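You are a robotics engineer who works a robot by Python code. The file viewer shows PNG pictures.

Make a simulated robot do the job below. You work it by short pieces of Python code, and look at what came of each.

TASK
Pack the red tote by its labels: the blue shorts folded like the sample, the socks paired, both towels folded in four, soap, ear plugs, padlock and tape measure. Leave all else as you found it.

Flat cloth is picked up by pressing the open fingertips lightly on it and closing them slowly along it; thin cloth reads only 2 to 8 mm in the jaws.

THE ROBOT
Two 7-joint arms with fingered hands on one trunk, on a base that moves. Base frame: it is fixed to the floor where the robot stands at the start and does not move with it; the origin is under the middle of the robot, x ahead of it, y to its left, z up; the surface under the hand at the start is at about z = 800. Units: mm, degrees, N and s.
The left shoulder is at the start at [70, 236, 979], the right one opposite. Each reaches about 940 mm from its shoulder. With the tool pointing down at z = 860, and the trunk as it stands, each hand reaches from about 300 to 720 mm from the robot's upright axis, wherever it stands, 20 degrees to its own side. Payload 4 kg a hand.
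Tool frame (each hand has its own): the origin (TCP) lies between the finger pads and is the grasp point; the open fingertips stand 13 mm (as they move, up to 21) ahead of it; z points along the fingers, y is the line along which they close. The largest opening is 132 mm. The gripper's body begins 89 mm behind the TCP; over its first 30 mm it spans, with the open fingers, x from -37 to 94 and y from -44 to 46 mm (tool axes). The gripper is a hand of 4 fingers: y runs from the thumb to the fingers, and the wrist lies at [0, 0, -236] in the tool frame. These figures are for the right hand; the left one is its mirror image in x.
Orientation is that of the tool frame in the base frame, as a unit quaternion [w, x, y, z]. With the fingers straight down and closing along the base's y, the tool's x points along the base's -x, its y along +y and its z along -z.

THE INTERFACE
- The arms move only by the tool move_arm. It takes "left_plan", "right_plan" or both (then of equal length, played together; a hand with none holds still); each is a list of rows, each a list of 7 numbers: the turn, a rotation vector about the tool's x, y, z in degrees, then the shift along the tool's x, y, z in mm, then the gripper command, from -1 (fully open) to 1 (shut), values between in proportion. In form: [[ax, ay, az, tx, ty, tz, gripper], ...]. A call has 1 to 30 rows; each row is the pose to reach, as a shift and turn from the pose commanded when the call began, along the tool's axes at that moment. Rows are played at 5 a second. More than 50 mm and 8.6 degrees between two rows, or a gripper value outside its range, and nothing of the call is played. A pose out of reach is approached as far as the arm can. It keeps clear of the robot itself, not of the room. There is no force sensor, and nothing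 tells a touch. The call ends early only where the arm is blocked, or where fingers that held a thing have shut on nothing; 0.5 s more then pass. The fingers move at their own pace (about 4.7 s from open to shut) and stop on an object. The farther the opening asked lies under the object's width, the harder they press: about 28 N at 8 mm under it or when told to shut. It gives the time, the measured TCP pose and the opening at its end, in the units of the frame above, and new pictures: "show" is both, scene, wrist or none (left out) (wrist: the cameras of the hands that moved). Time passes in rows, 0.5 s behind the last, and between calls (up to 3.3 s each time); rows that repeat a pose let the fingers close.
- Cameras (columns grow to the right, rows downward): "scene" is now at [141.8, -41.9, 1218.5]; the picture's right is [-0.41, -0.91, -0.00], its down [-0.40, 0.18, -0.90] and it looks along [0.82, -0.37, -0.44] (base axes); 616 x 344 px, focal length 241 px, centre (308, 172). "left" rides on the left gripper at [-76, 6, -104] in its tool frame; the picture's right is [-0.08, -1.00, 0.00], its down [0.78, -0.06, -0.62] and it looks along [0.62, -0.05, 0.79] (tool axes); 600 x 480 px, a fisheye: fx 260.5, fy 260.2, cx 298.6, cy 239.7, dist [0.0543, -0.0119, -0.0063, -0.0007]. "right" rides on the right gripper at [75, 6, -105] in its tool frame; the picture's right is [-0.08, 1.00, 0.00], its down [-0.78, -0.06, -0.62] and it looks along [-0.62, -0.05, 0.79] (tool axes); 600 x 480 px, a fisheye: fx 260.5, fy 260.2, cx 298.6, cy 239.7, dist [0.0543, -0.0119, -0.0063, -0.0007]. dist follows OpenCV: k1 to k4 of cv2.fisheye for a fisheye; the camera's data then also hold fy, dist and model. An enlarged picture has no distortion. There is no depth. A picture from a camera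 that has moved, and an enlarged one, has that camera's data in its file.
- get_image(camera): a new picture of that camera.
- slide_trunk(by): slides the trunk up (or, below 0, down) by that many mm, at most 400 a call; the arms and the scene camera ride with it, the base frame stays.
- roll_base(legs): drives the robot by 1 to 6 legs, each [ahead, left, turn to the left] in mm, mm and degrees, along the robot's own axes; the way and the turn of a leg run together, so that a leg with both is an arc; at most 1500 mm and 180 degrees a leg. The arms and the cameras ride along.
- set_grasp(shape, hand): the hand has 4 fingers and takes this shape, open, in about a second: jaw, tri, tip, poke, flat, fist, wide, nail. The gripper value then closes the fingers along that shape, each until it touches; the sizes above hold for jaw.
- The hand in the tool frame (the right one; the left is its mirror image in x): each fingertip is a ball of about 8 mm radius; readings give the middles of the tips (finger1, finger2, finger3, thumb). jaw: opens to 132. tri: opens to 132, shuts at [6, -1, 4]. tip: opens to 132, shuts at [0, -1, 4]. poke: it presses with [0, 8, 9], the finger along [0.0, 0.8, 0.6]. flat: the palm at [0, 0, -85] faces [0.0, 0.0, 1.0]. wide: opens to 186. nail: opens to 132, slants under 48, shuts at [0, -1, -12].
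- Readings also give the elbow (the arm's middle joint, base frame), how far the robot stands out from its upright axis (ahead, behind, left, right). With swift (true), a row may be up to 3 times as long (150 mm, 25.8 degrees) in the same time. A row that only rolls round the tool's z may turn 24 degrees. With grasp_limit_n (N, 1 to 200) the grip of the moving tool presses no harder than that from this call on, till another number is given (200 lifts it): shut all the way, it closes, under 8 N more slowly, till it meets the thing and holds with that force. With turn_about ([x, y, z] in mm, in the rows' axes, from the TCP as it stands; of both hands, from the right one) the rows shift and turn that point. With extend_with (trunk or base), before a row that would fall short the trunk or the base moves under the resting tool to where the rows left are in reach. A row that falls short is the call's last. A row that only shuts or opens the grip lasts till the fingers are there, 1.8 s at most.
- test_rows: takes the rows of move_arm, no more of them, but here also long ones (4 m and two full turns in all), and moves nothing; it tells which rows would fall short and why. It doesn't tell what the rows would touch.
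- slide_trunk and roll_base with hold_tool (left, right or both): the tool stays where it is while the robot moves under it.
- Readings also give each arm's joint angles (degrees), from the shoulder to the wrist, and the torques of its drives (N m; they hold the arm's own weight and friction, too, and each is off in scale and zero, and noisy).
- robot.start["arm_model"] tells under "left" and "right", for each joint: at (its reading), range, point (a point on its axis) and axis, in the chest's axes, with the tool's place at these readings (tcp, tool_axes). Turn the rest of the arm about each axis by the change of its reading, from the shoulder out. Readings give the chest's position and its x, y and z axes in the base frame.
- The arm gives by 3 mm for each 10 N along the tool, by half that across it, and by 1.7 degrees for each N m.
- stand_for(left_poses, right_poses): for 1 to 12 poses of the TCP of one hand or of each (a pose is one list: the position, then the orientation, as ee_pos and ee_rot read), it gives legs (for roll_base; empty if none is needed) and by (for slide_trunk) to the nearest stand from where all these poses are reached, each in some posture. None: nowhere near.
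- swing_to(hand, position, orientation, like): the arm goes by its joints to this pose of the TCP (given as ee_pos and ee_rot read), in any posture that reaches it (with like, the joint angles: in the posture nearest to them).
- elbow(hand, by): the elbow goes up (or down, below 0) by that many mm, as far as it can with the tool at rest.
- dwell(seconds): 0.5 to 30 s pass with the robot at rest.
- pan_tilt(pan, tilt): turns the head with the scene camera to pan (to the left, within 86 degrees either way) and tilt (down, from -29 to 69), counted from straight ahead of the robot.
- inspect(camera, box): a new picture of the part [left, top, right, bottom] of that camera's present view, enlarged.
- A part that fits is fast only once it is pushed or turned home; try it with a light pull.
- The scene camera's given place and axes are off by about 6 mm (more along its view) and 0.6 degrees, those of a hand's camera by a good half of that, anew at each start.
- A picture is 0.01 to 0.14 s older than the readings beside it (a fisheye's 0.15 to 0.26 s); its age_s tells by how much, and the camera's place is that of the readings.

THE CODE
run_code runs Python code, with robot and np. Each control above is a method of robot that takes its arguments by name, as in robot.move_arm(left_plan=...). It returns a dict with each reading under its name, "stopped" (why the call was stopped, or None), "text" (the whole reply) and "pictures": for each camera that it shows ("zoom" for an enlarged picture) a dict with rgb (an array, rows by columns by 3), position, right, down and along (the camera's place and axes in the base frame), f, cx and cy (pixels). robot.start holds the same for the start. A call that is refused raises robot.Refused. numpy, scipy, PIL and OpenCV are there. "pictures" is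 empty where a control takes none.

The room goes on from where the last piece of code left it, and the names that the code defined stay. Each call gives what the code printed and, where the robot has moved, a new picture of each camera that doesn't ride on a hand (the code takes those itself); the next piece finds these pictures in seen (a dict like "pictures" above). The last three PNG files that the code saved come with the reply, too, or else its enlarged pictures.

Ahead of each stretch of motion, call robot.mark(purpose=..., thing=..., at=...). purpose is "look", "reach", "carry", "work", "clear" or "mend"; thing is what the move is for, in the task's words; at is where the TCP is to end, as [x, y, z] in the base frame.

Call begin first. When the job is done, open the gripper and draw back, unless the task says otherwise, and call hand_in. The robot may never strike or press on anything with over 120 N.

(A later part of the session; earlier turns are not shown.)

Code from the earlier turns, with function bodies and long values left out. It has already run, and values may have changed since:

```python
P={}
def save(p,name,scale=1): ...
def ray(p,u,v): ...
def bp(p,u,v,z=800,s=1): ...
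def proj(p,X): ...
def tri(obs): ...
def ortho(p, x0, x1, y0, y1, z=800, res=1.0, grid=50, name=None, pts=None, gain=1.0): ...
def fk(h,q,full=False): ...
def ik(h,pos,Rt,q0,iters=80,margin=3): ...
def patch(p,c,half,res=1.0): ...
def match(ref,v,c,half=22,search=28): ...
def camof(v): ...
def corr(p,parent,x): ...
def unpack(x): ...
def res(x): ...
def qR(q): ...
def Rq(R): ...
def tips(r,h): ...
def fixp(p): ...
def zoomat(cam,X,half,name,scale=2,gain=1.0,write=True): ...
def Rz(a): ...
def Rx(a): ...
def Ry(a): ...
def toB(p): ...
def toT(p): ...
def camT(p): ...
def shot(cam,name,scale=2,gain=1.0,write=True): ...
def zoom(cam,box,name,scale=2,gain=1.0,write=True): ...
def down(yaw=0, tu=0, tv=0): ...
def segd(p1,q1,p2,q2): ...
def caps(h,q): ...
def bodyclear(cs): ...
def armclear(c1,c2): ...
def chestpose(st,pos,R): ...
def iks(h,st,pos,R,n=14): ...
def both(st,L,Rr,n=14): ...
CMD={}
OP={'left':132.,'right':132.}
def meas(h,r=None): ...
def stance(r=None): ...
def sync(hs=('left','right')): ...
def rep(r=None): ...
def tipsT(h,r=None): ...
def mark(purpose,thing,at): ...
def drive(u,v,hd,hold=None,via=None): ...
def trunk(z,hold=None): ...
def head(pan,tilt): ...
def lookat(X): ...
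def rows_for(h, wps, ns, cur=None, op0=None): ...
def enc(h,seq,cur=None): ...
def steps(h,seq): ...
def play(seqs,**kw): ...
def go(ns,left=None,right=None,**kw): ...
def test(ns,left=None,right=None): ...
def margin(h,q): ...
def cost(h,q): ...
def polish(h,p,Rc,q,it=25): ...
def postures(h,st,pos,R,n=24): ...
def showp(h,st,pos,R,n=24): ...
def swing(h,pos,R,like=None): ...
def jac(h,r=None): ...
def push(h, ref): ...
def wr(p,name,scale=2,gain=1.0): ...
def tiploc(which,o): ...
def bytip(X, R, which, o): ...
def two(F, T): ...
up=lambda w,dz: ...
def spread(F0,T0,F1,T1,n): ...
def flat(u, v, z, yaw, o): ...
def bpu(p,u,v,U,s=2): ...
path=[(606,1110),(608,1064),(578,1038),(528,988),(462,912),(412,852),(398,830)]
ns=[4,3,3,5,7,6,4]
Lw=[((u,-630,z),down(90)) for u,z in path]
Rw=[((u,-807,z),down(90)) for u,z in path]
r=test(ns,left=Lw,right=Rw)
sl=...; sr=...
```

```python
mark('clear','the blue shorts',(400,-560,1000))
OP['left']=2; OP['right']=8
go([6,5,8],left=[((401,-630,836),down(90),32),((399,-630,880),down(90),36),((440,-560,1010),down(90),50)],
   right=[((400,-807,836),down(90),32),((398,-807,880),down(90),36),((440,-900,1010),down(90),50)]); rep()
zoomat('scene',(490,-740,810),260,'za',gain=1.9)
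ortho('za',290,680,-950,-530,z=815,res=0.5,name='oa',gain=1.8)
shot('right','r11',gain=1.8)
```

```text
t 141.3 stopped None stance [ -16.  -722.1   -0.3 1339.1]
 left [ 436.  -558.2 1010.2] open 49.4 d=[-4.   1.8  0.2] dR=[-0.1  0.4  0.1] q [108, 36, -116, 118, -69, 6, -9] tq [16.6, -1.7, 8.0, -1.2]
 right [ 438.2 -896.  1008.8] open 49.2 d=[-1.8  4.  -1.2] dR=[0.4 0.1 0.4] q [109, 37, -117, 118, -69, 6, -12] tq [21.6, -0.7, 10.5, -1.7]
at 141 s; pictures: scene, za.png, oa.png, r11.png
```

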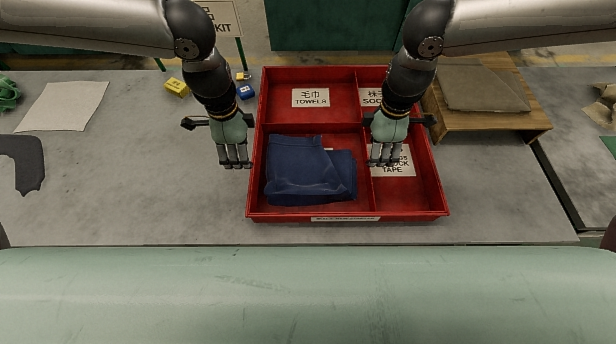

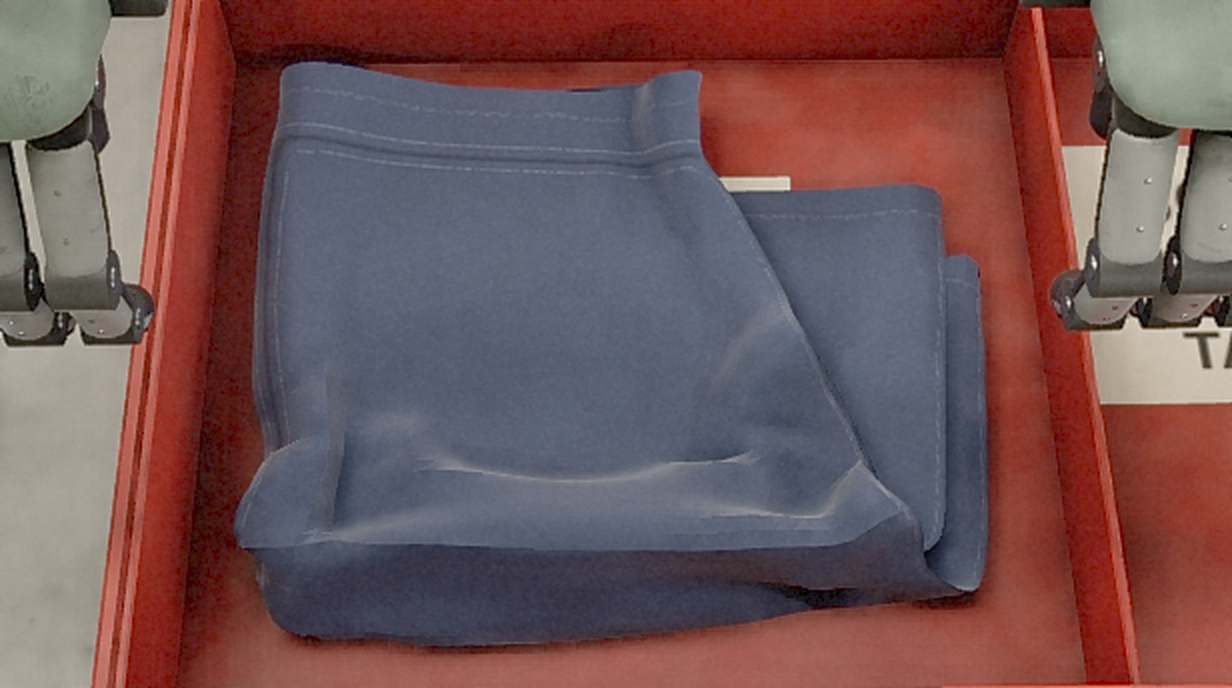

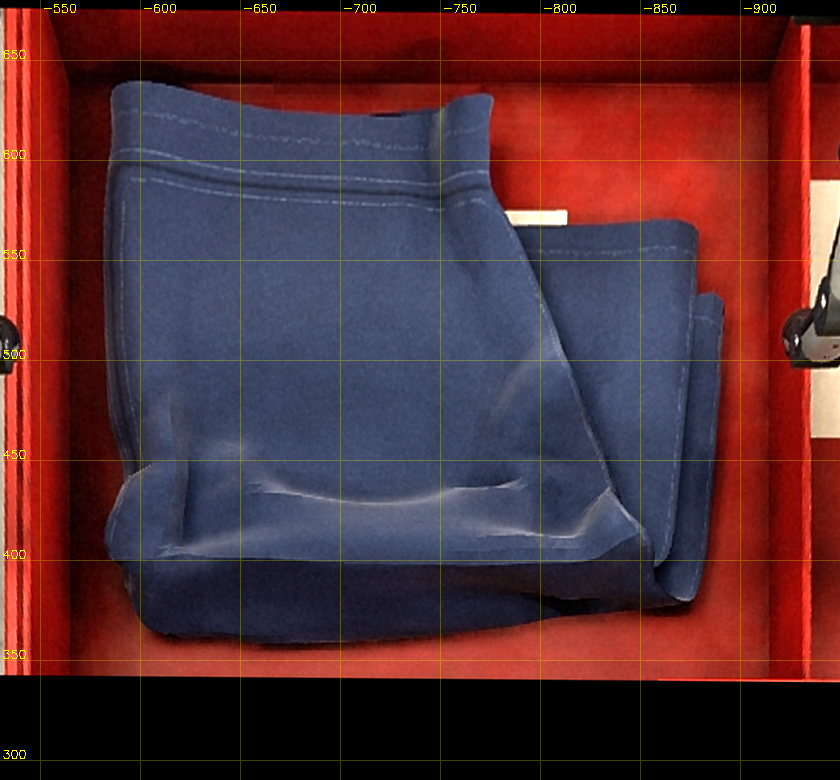

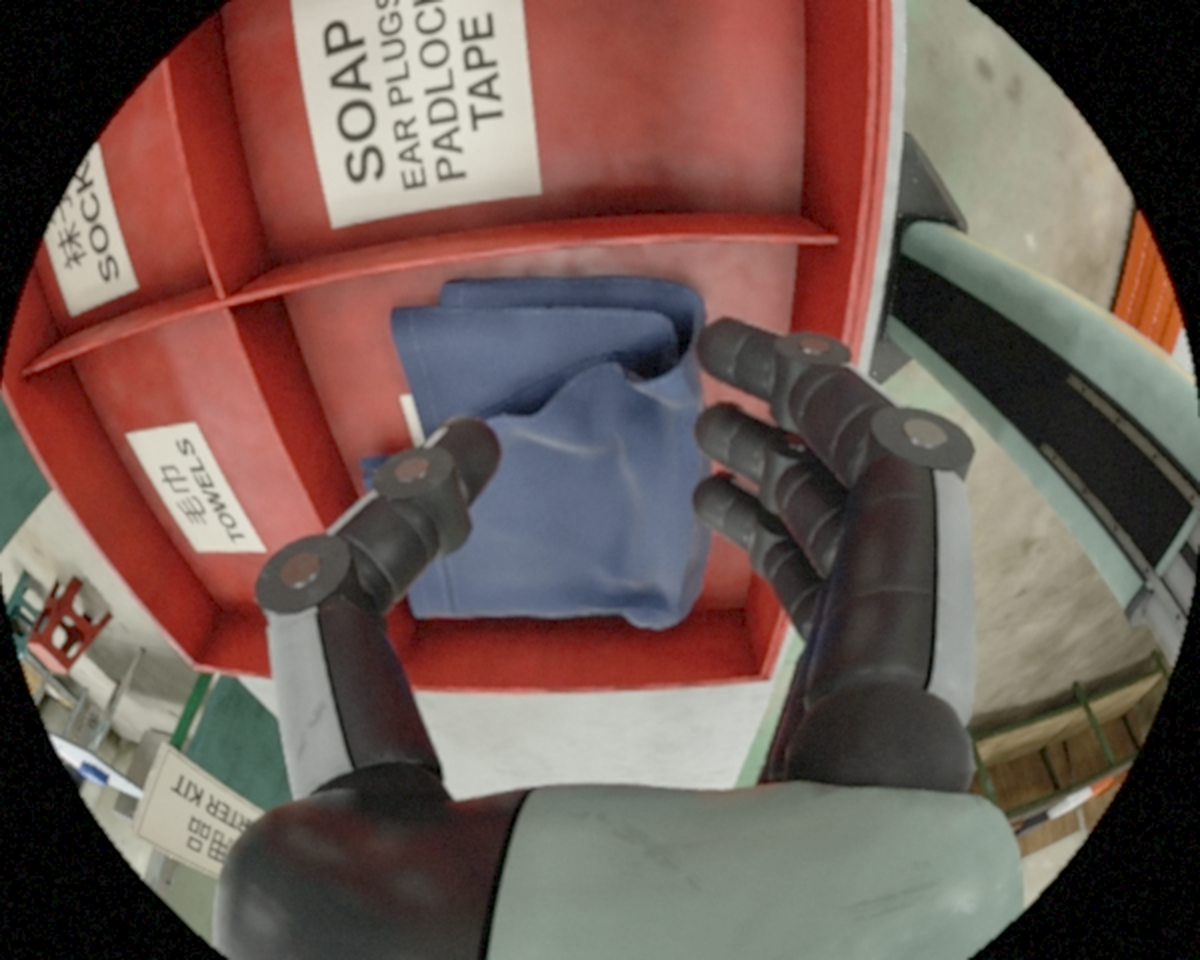

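```python
P['sh1']=P['za']
zoomat('right',(420,-740,830),190,'zb',gain=2.0)
zoomat('left',(420,-700,830),190,'zc',gain=2.0)
```

```text
at 141 s; pictures: zb.png, zc.png
```

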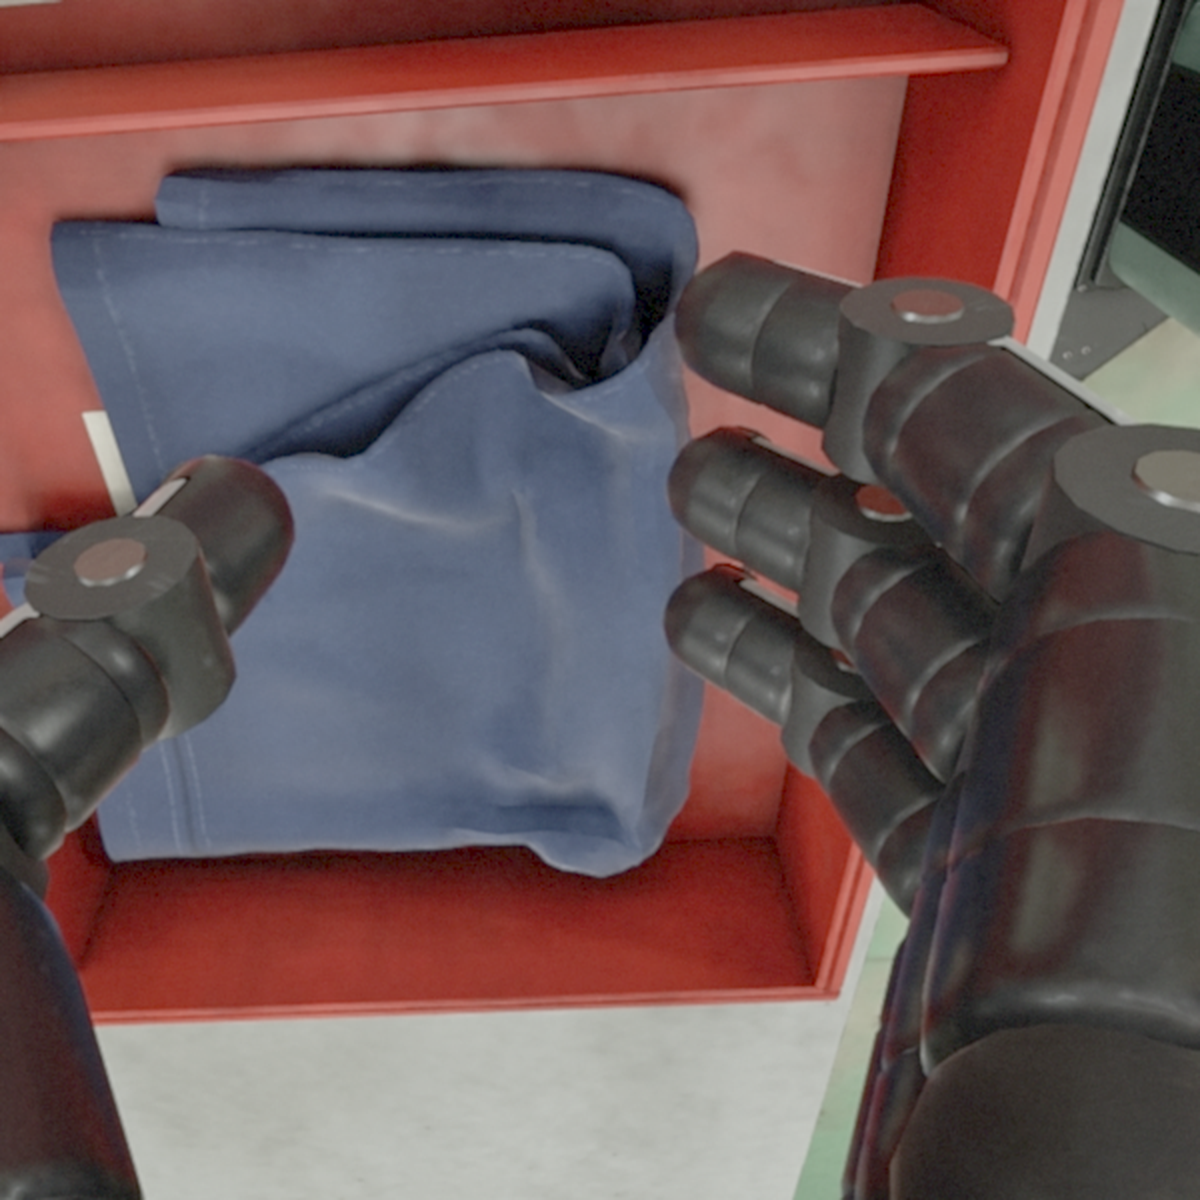

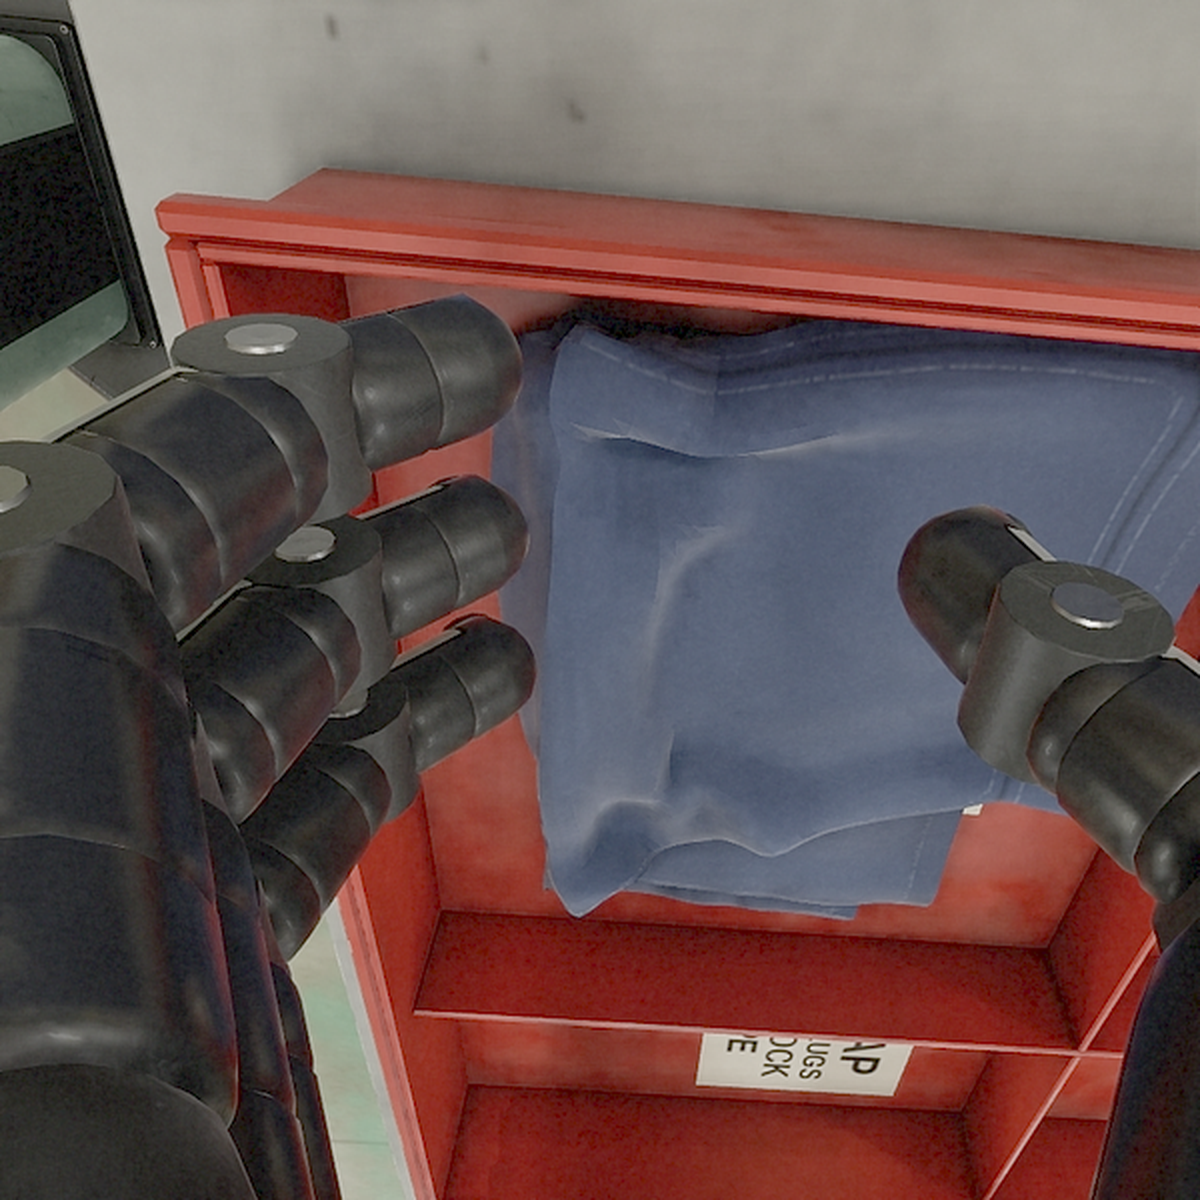

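```python
print(tri([('sh1',862,463,2),('zb',578,393,2),('zc',580,916,2)]))
print(tri([('sh1',318,538,2),('zb',632,835,2),('zc',575,432,2)]))
print(tri([('sh1',752,457,2),('zb',517,495,2),('zc',668,760,2)]))
print(tri([('sh1',940,188,2),('zb',55,224,2),('zc',933,905,2)]))
print(tri([('sh1',287,66,2),('zb',113,860,2)]))
```

```text
(array([ 411.2, -834.5,  864.4]), [7.0, 8.4, 8.2])
(array([ 396.2, -619.7,  843.9]), [4.1, 2.1, 3.5])
(array([ 436.1, -785.4,  823.4]), [4.7, 3.5, 2.4])
(array([ 573.8, -880.9,  813.2]), [3.8, 3.7, 7.4])
(array([ 636.7, -588.6,  821.8]), [3.7, 3.7])
at 141 s; pictures: none, as the robot has not moved
```

```python
mark('work','the blue shorts',(440,-640,825))
l0=two((440,-645,815),(510,-645,812)); r0=two((438,-800,813),(508,-790,809))
Lw=[up(l0,90),up(l0,20),l0]; Rw=[up(r0,90),up(r0,20),r0]
go([8,4,3],left=Lw,right=Rw); rep()
for h in('left','right'): print(h,tipsT(h)-[0,0,8])
sl=spread((440,-645,815),(510,-645,812),(380,-645,813),(510,-645,811),12)
sr=spread((438,-800,813),(508,-790,809),(378,-808,811),(508,-790,808),12)
play({'left':sl,'right':sr}); rep()
shot('right','r10',gain=1.8); shot('left','l10',gain=1.8)
```

```text
t 144.8 stopped None stance [ -16.  -722.1   -0.3 1338.7]
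 left [ 471.7 -644.3  829.3] open 52.2 d=[-3.2  0.7  3.6] dR=[-0.  -0.5  0.1] q [87, 14, -123, 87, -57, 2, -16] tq [15.5, -1.0, 5.4, 0.3]
 right [ 471.8 -789.5  826.8] open 52.8 d=[-1.1  5.6  3.6] dR=[ 0.5 -0.7  0.2] q [86, 12, -123, 85, -57, 3, -25] tq [18.5, 0.7, 6.4, 0.0]
left [[ 437.  -621.2  818.1]
 [ 437.3 -643.8  818.9]
 [ 438.  -668.2  817.8]
 [ 506.2 -644.4  816.5]]
right [[ 440.7 -817.2  815.7]
 [ 436.3 -795.2  816.3]
 [ 433.5 -771.3  816.5]
 [ 506.1 -784.5  813.6]]
t 147.7 stopped None stance [ -16.1 -722.1   -0.3 1337.3]
 left [ 441.2 -645.   826. ] open 117.6 d=[-3.6 -0.   1.8] dR=[-0.2  0.4 -0.2] q [86, 16, -123, 95, -56, -4, -12] tq [16.4, -0.1, 5.4, 0.7]
 right [ 441.2 -793.1  824.2] open 116.4 d=[-1.5  6.   2.5] dR=[ 0.2 -0.1  0.4] q [87, 14, -124, 94, -56, -4, -19] tq [20.2, 1.0, 6.9, -0.7]
at 148 s; pictures: scene, r10.png, l10.png
```

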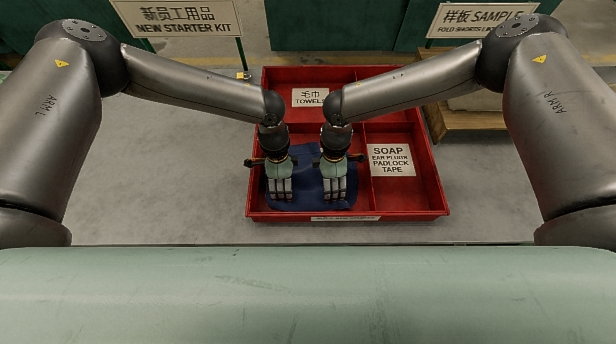

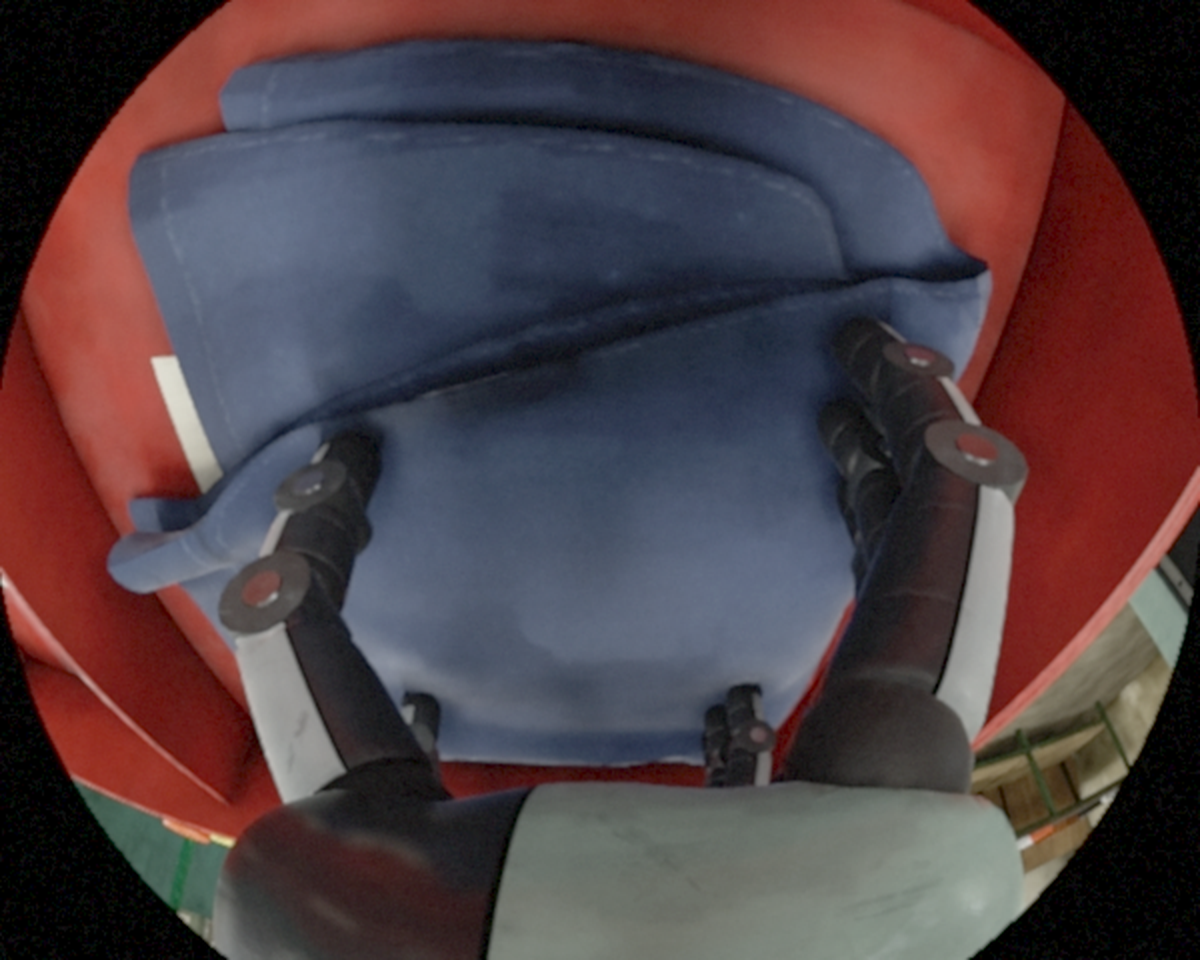

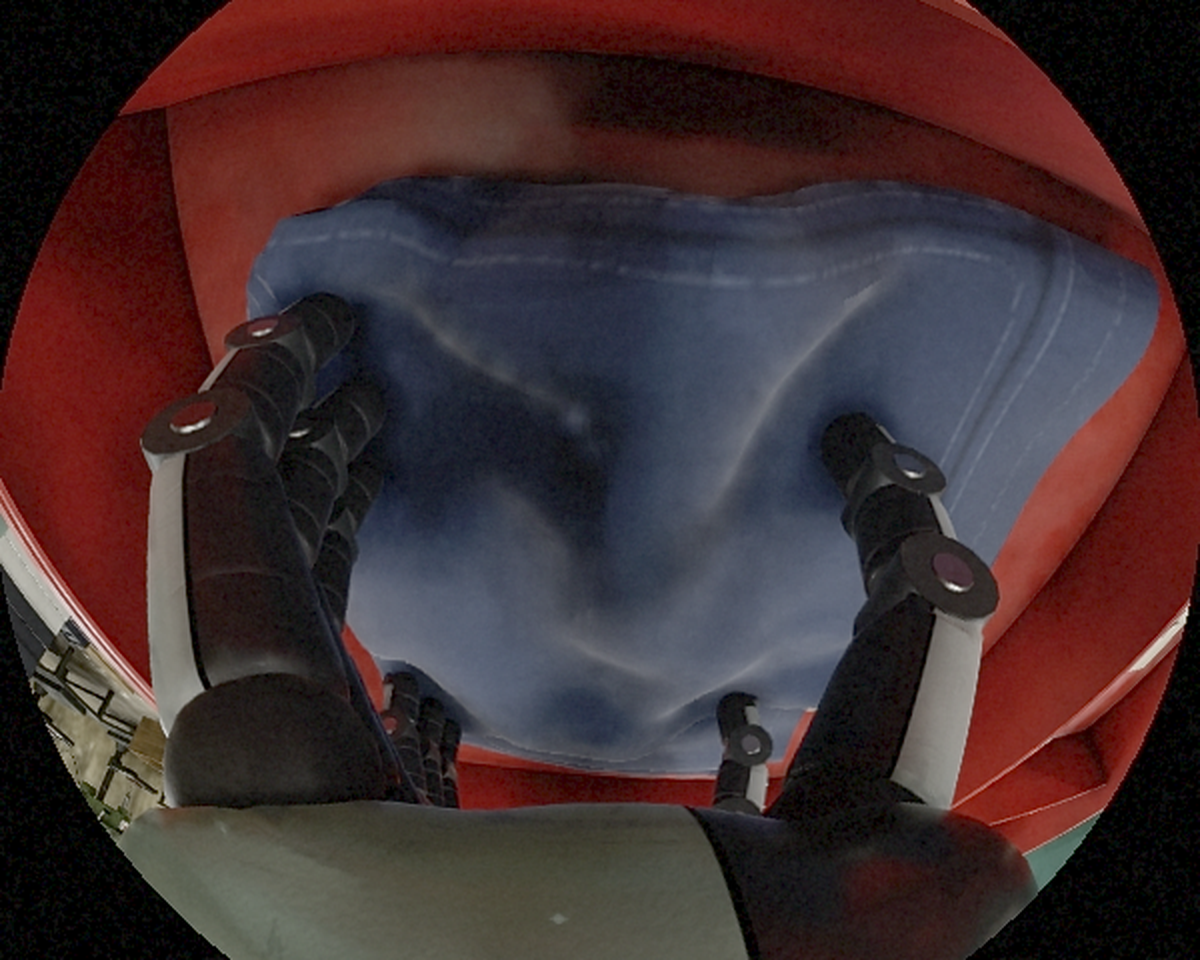

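```python
mark('clear','the blue shorts',(480,-540,1000))
go([4,10],left=[(CMD['left'][0]+[0,0,50],None,112),((480,-540,1010),down(90),70)],right=[(CMD['right'][0]+[0,0,50],None,112),((480,-920,1010),down(90),70)]); rep()
zoomat('scene',(490,-740,810),260,'sh2',gain=1.9)
ortho('sh2',290,680,-950,-530,z=815,res=0.5,name='oa',gain=1.8)
zoomat('right',(420,-740,830),190,'zb',gain=2.0)
```

```text
t 152.0 stopped None stance [ -16.  -722.1   -0.3 1341.7]
 left [ 476.2 -539.  1010. ] open 70.8 d=[-3.8  1.  -0. ] dR=[-0.2  0.3  0.1] q [108, 36, -118, 110, -69, 8, -17] tq [18.0, -1.9, 8.2, -1.1]
 right [ 478.1 -915.5 1008.5] open 70.0 d=[-1.9  4.5 -1.5] dR=[0.1 0.2 0.2] q [108, 37, -118, 110, -69, 8, -20] tq [22.3, -0.1, 10.4, -1.4]
at 152 s; pictures: scene, sh2.png, oa.png, zb.png
```

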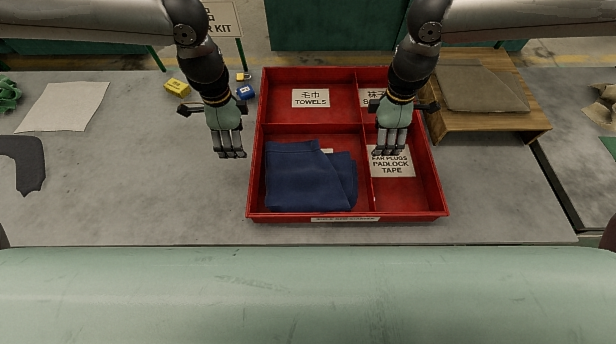

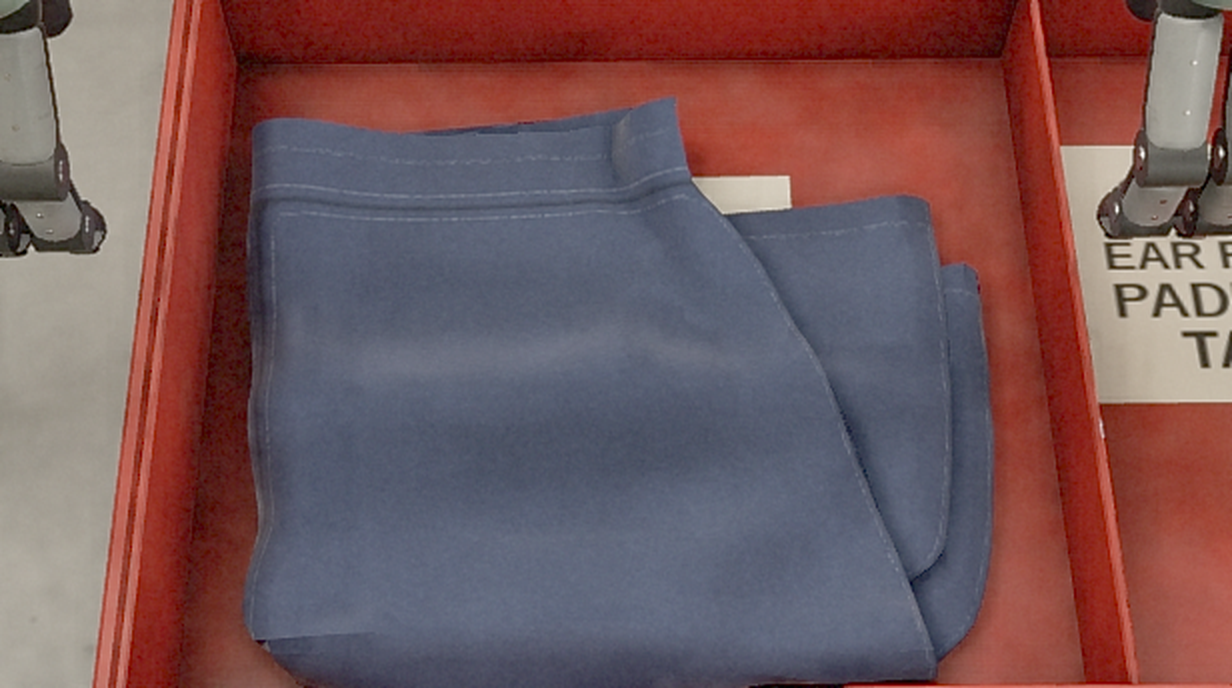

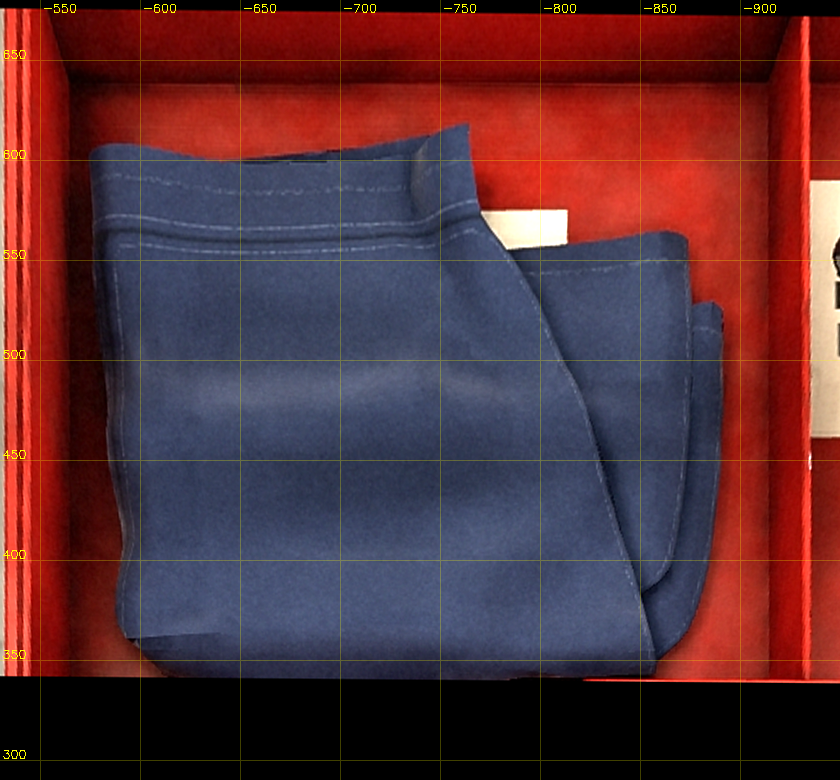

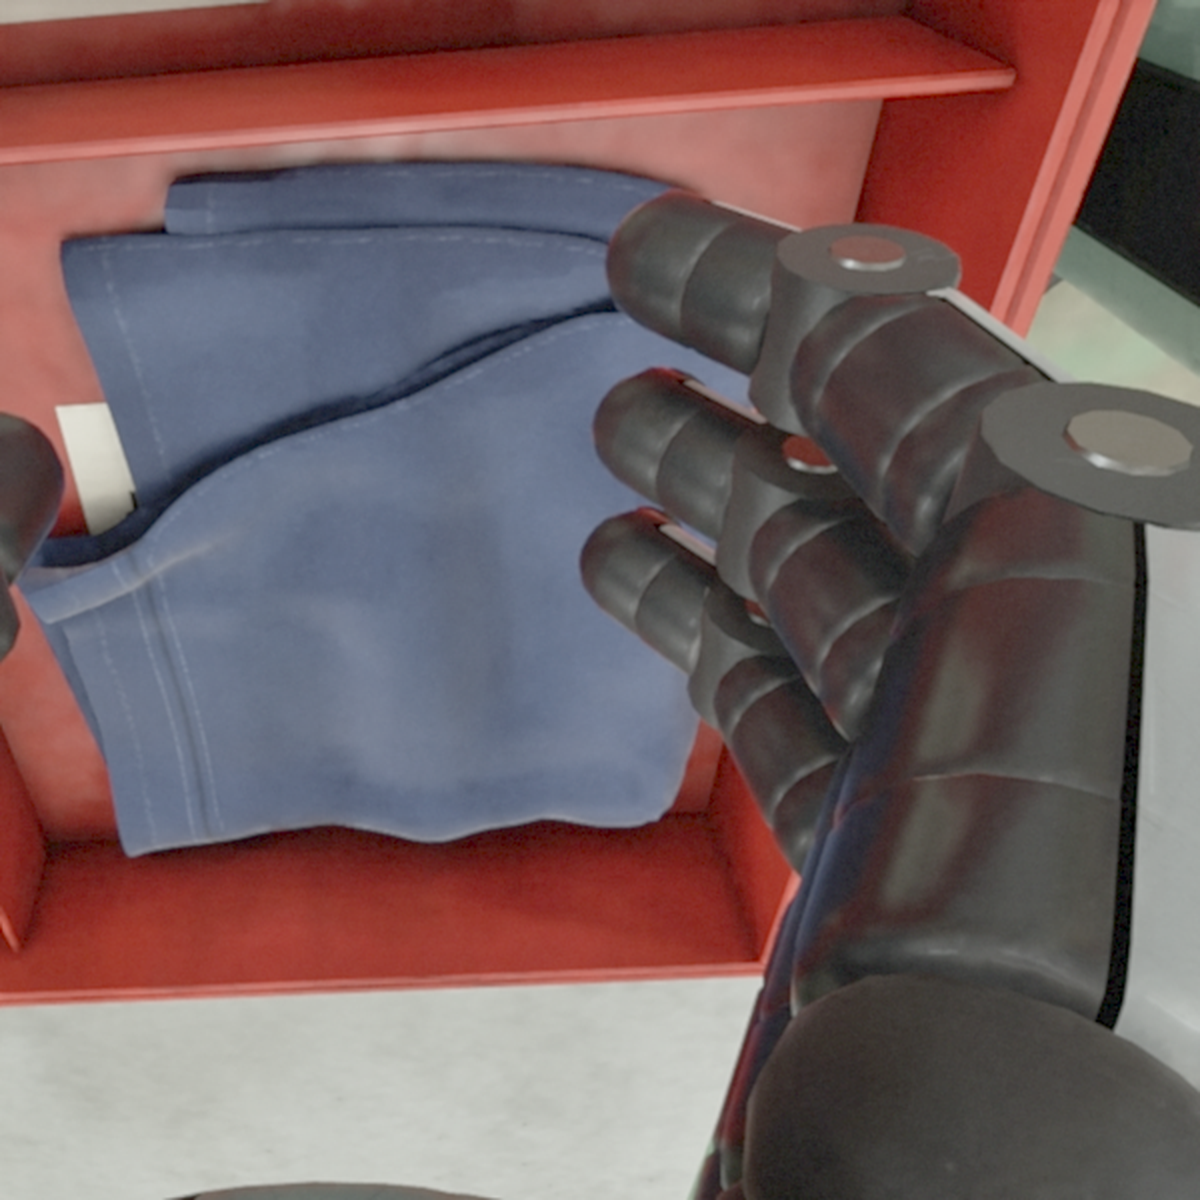

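```python
mark('reach','the socks',(616,470,815))
drive(-40,430,0); sync(); rep()
shot('scene','s18',gain=1.5)
ortho('s5',230,750,100,780,z=804,res=0.7,name='oa',gain=1.3)
ortho('s18',230,750,100,780,z=804,res=0.7,name='ob',gain=1.3)
```

```text
t 158.0 stopped None stance [ -61.2  420.2    1.8 1341.4]
 left [ 428.9  617.5 1010. ] open 70.6 d=[0. 0. 0.] dR=[0. 0. 0.] q [108, 36, -118, 110, -69, 8, -17] tq [18.2, -1.4, 7.9, -1.7]
 right [ 443.5  241.1 1008. ] open 70.0 d=[0. 0. 0.] dR=[0. 0. 0.] q [108, 37, -118, 110, -69, 8, -20] tq [22.8, 0.2, 10.6, -1.8]
at 158 s; pictures: scene, s18.png, oa.png, ob.png
```

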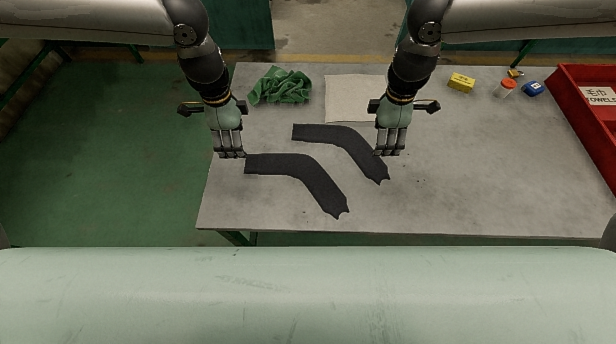

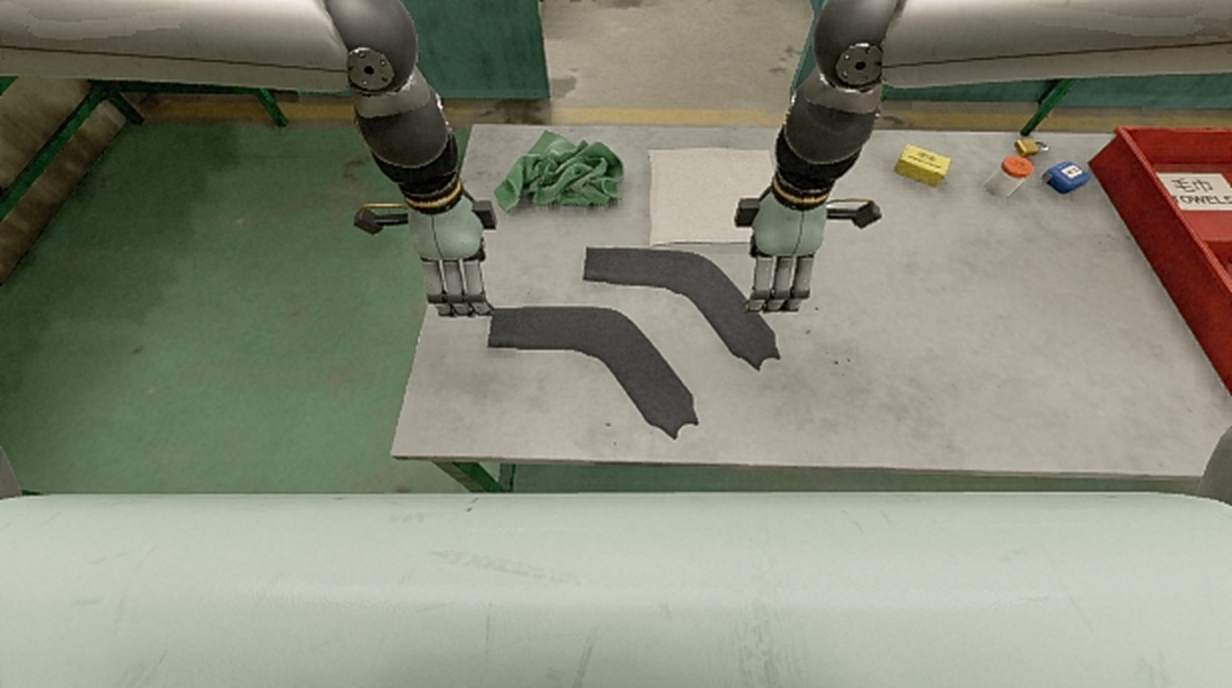

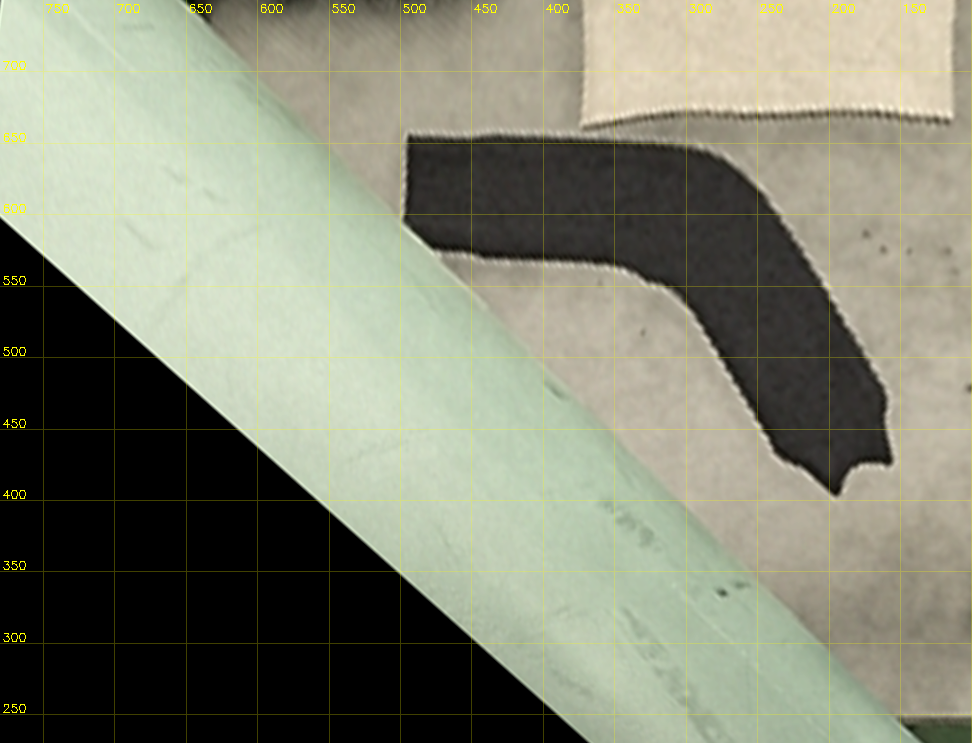

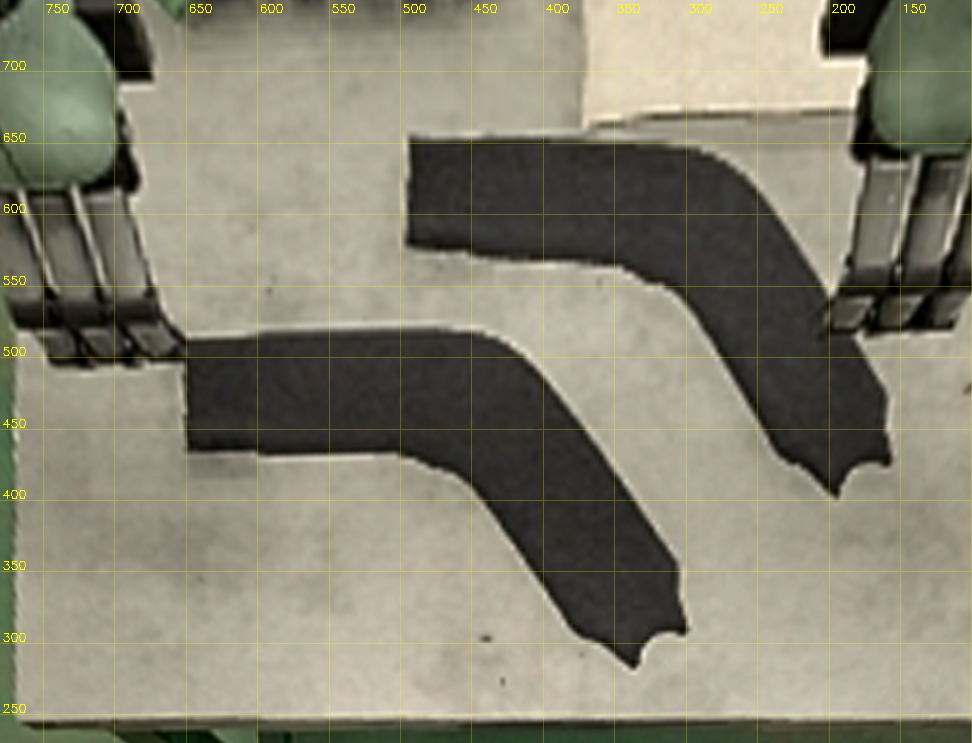

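```python
trunk(1270)
l0=flat(616,463,802,88,36); r0=flat(459,203,800.5,30,36)
Lw=[flat(590,490,880,88,50),flat(616,463,815,88,36),l0]; Rw=[flat(455,210,880,40,50),flat(459,203,815,30,36),r0]
r=test([12,6,4],left=Lw,right=Rw)
if 'short' not in r['text']:
    go([12,6,4],left=Lw,right=Rw); rep()
    for h in('left','right'): print(h,tipsT(h)-[0,0,8])
    shot('right','r10',gain=1.8); shot('left','l10',gain=1.8)
```

```text
left max step [23.9  0.6]
right max step [13.3  6. ]
left hand would fall short: row 17, 18, 19, 20, 21, 22 (row 17: joint 3 at its end (1 is at the shoulder); short by 6.0 mm and 0.0 degrees; another posture of the arm reaches the last pose; with extend_with the robot looks for a place from which the rows are in reach)
left fingertips at the last pose, as now bent (base frame): [[533.0, 532.0, 811.0], [534.0, 509.0, 811.0], [536.0, 486.0, 811.0], [622.0, 513.0, 809.0]]
right fingertips at the last pose, as now bent (base frame): [[399.0, 263.0, 810.0], [418.0, 276.0, 810.0], [437.0, 289.0, 810.0], [468.0, 203.0, 808.0]]
at 159 s; pictures: scene
```

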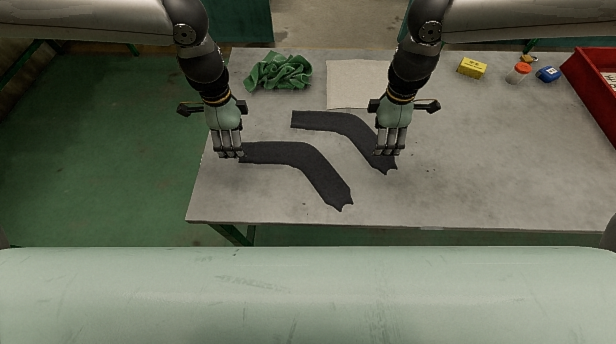

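```python
drive(-12,425,0)
r=test([12,6,4],left=Lw,right=Rw)
if 'short' not in r['text']:
    go([12,6,4],left=Lw,right=Rw); rep()
    for h in('left','right'): print(h,tipsT(h)-[0,0,8])
    shot('right','r10',gain=1.8); shot('left','l10',gain=1.8)
```

```text
left max step [16.7  0.3]
right max step [13.4  5.8]
every row is in reach
left fingertips at the last pose, as now bent (base frame): [[529.0, 533.0, 811.0], [530.0, 510.0, 811.0], [532.0, 487.0, 811.0], [618.0, 514.0, 809.0]]
right fingertips at the last pose, as now bent (base frame): [[396.0, 263.0, 810.0], [415.0, 277.0, 810.0], [434.0, 290.0, 810.0], [465.0, 204.0, 808.0]]
t 165.9 stopped None stance [  -7.9  424.8   -0.2 1270.2]
 left [612.6 464.2 818.3] open 36.0 d=[-3.2  1.2  4.1] dR=[ 0.1 -0.6 -0.1] q [89, -1, -124, 54, -62, 20, -32] tq [19.2, -0.2, 5.0, -1.7]
 right [456.2 204.7 815.3] open 37.6 d=[-2.7  1.5  2.6] dR=[-0.1 -0.5  0.2] q [92, 42, -120, 107, -61, -6, 33] tq [19.3, 0.3, 8.2, -0.4]
left [[587.5 488.3 806. ]
 [586.1 464.5 805.8]
 [585.5 442.2 806.4]
 [639.1 463.9 806.7]]
right [[423.3 215.6 803.1]
 [443.2 227.3 804.4]
 [462.4 239.5 804.1]
 [469.7 181.6 803.4]]
at 166 s; pictures: scene, r10.png, l10.png
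```

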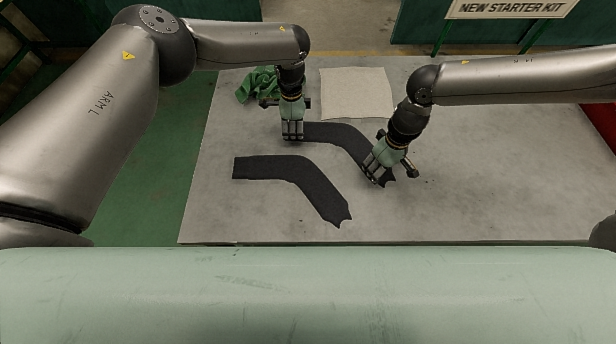

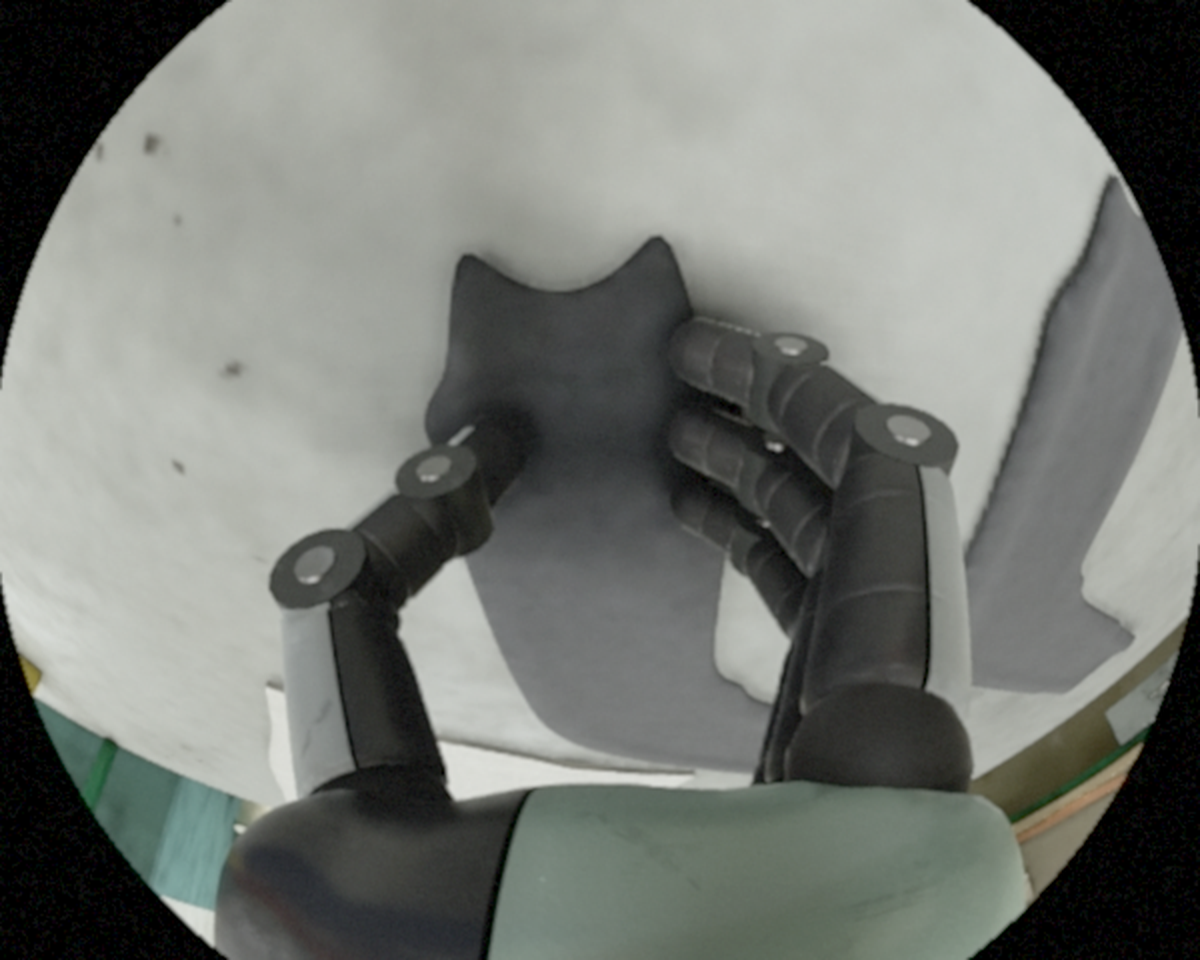

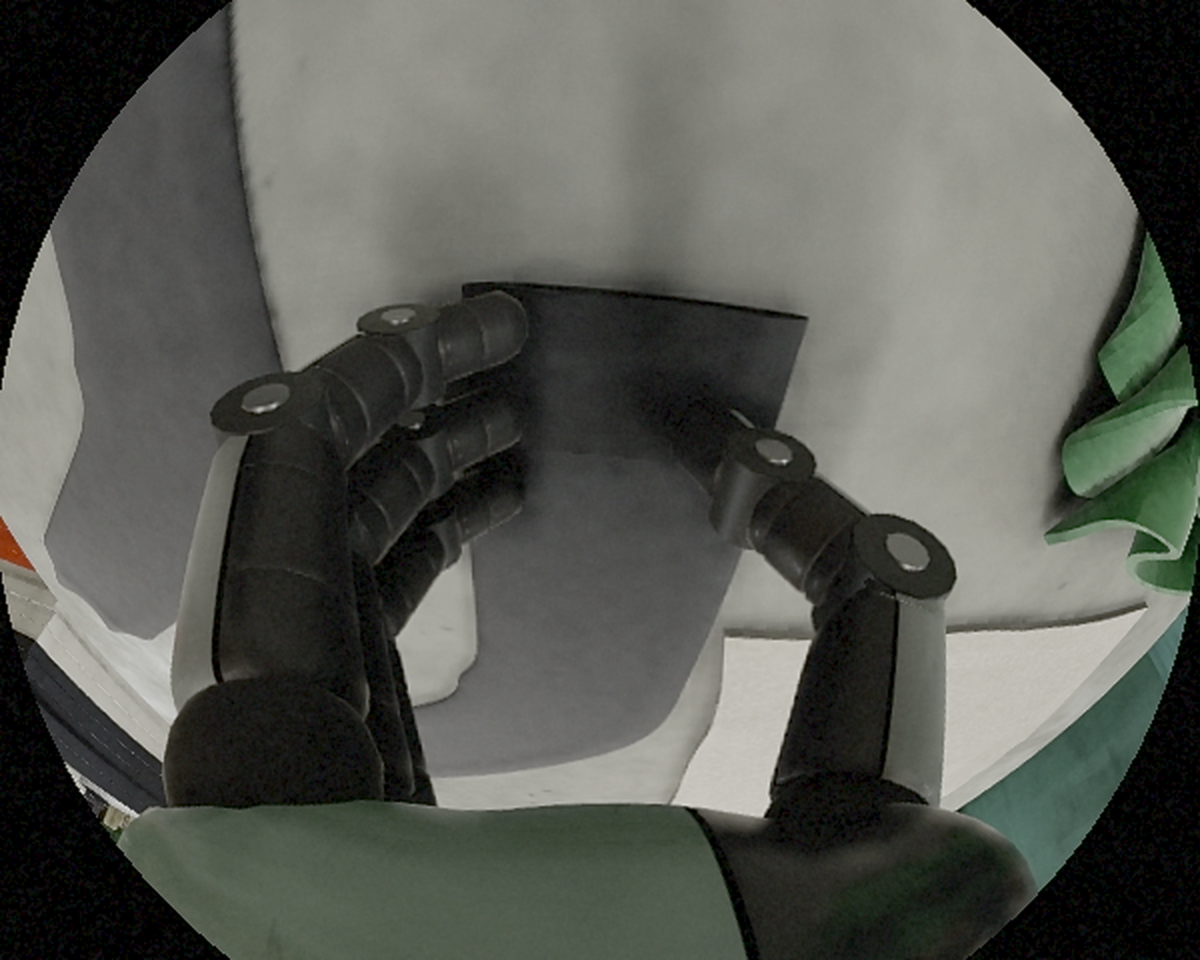

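```python
def pinch(hs,n=9,dz=0,hold=2):
    go([n,hold],**{h:[(CMD[h][0]+[0,0,dz],None,0),(None,None,0)] for h in hs})
mark('carry','the socks',(474,618,825))
pinch(['left','right'],dz=0); rep()
nrm=np.array([0.896,-0.445,0]); TL=np.array([474,618,0.]); TR=np.array([337.5,343,0.])
Lw=[((614,464,860),down(88)),((600,500,925),down(90)),(TL+nrm*55+[0,0,925],down(94))]
Rw=[((457,204,860),down(30)),((447,235,925),down(31)),(TR+nrm*55+[0,0,925],down(35))]
r=test([5,5,8],left=Lw,right=Rw)
if 'short' not in r['text']:
    go([5,5,8],left=Lw,right=Rw); rep()
    shot('scene','s19',gain=1.5); shot('right','r10',gain=1.8); shot('left','l10',gain=1.8)
```

```text
t 169.9 stopped None stance [  -7.9  424.8   -0.2 1269.8]
 left [612.6 463.5 817.7] open 2.4 d=[-3.2  0.5  3.5] dR=[ 0.1 -0.3 -0.2] q [89, -2, -124, 53, -62, 20, -33] tq [20.0, -0.0, 4.6, -1.9]
 right [456.3 204.9 814.7] open 4.2 d=[-2.6  1.7  2. ] dR=[ 0.2 -0.2  0.2] q [92, 42, -120, 107, -61, -5, 33] tq [19.7, 0.8, 8.5, -0.2]
left max step [19.5  0.6]
right max step [18.3  0.7]
every row is in reach
left fingertips at the last pose, as now bent (base frame): [[470.0, 658.0, 926.0], [457.0, 633.0, 919.0], [475.0, 613.0, 924.0], [472.0, 635.0, 926.0]]
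right fingertips at the last pose, as now bent (base frame): [[342.0, 333.0, 926.0], [349.0, 361.0, 920.0], [377.0, 364.0, 924.0], [360.0, 348.0, 926.0]]
t 174.8 stopped None stance [  -7.9  424.8   -0.2 1270.4]
 left [518.8 596.5 924.3] open 0.0 d=[-4.5  3.  -0.7] dR=[ 0.1 -0.1 -0.1] q [105, 32, -117, 102, -68, 8, -17] tq [20.0, -0.1, 8.0, -2.1]
 right [385.2 321.2 925.2] open 0.0 d=[-1.6  2.6  0.2] dR=[-0.2  0.3  0. ] q [104, 27, -112, 126, -71, 1, 61] tq [21.3, 0.5, 10.0, -0.6]
at 175 s; pictures: scene, s19.png, r10.png, l10.png
```

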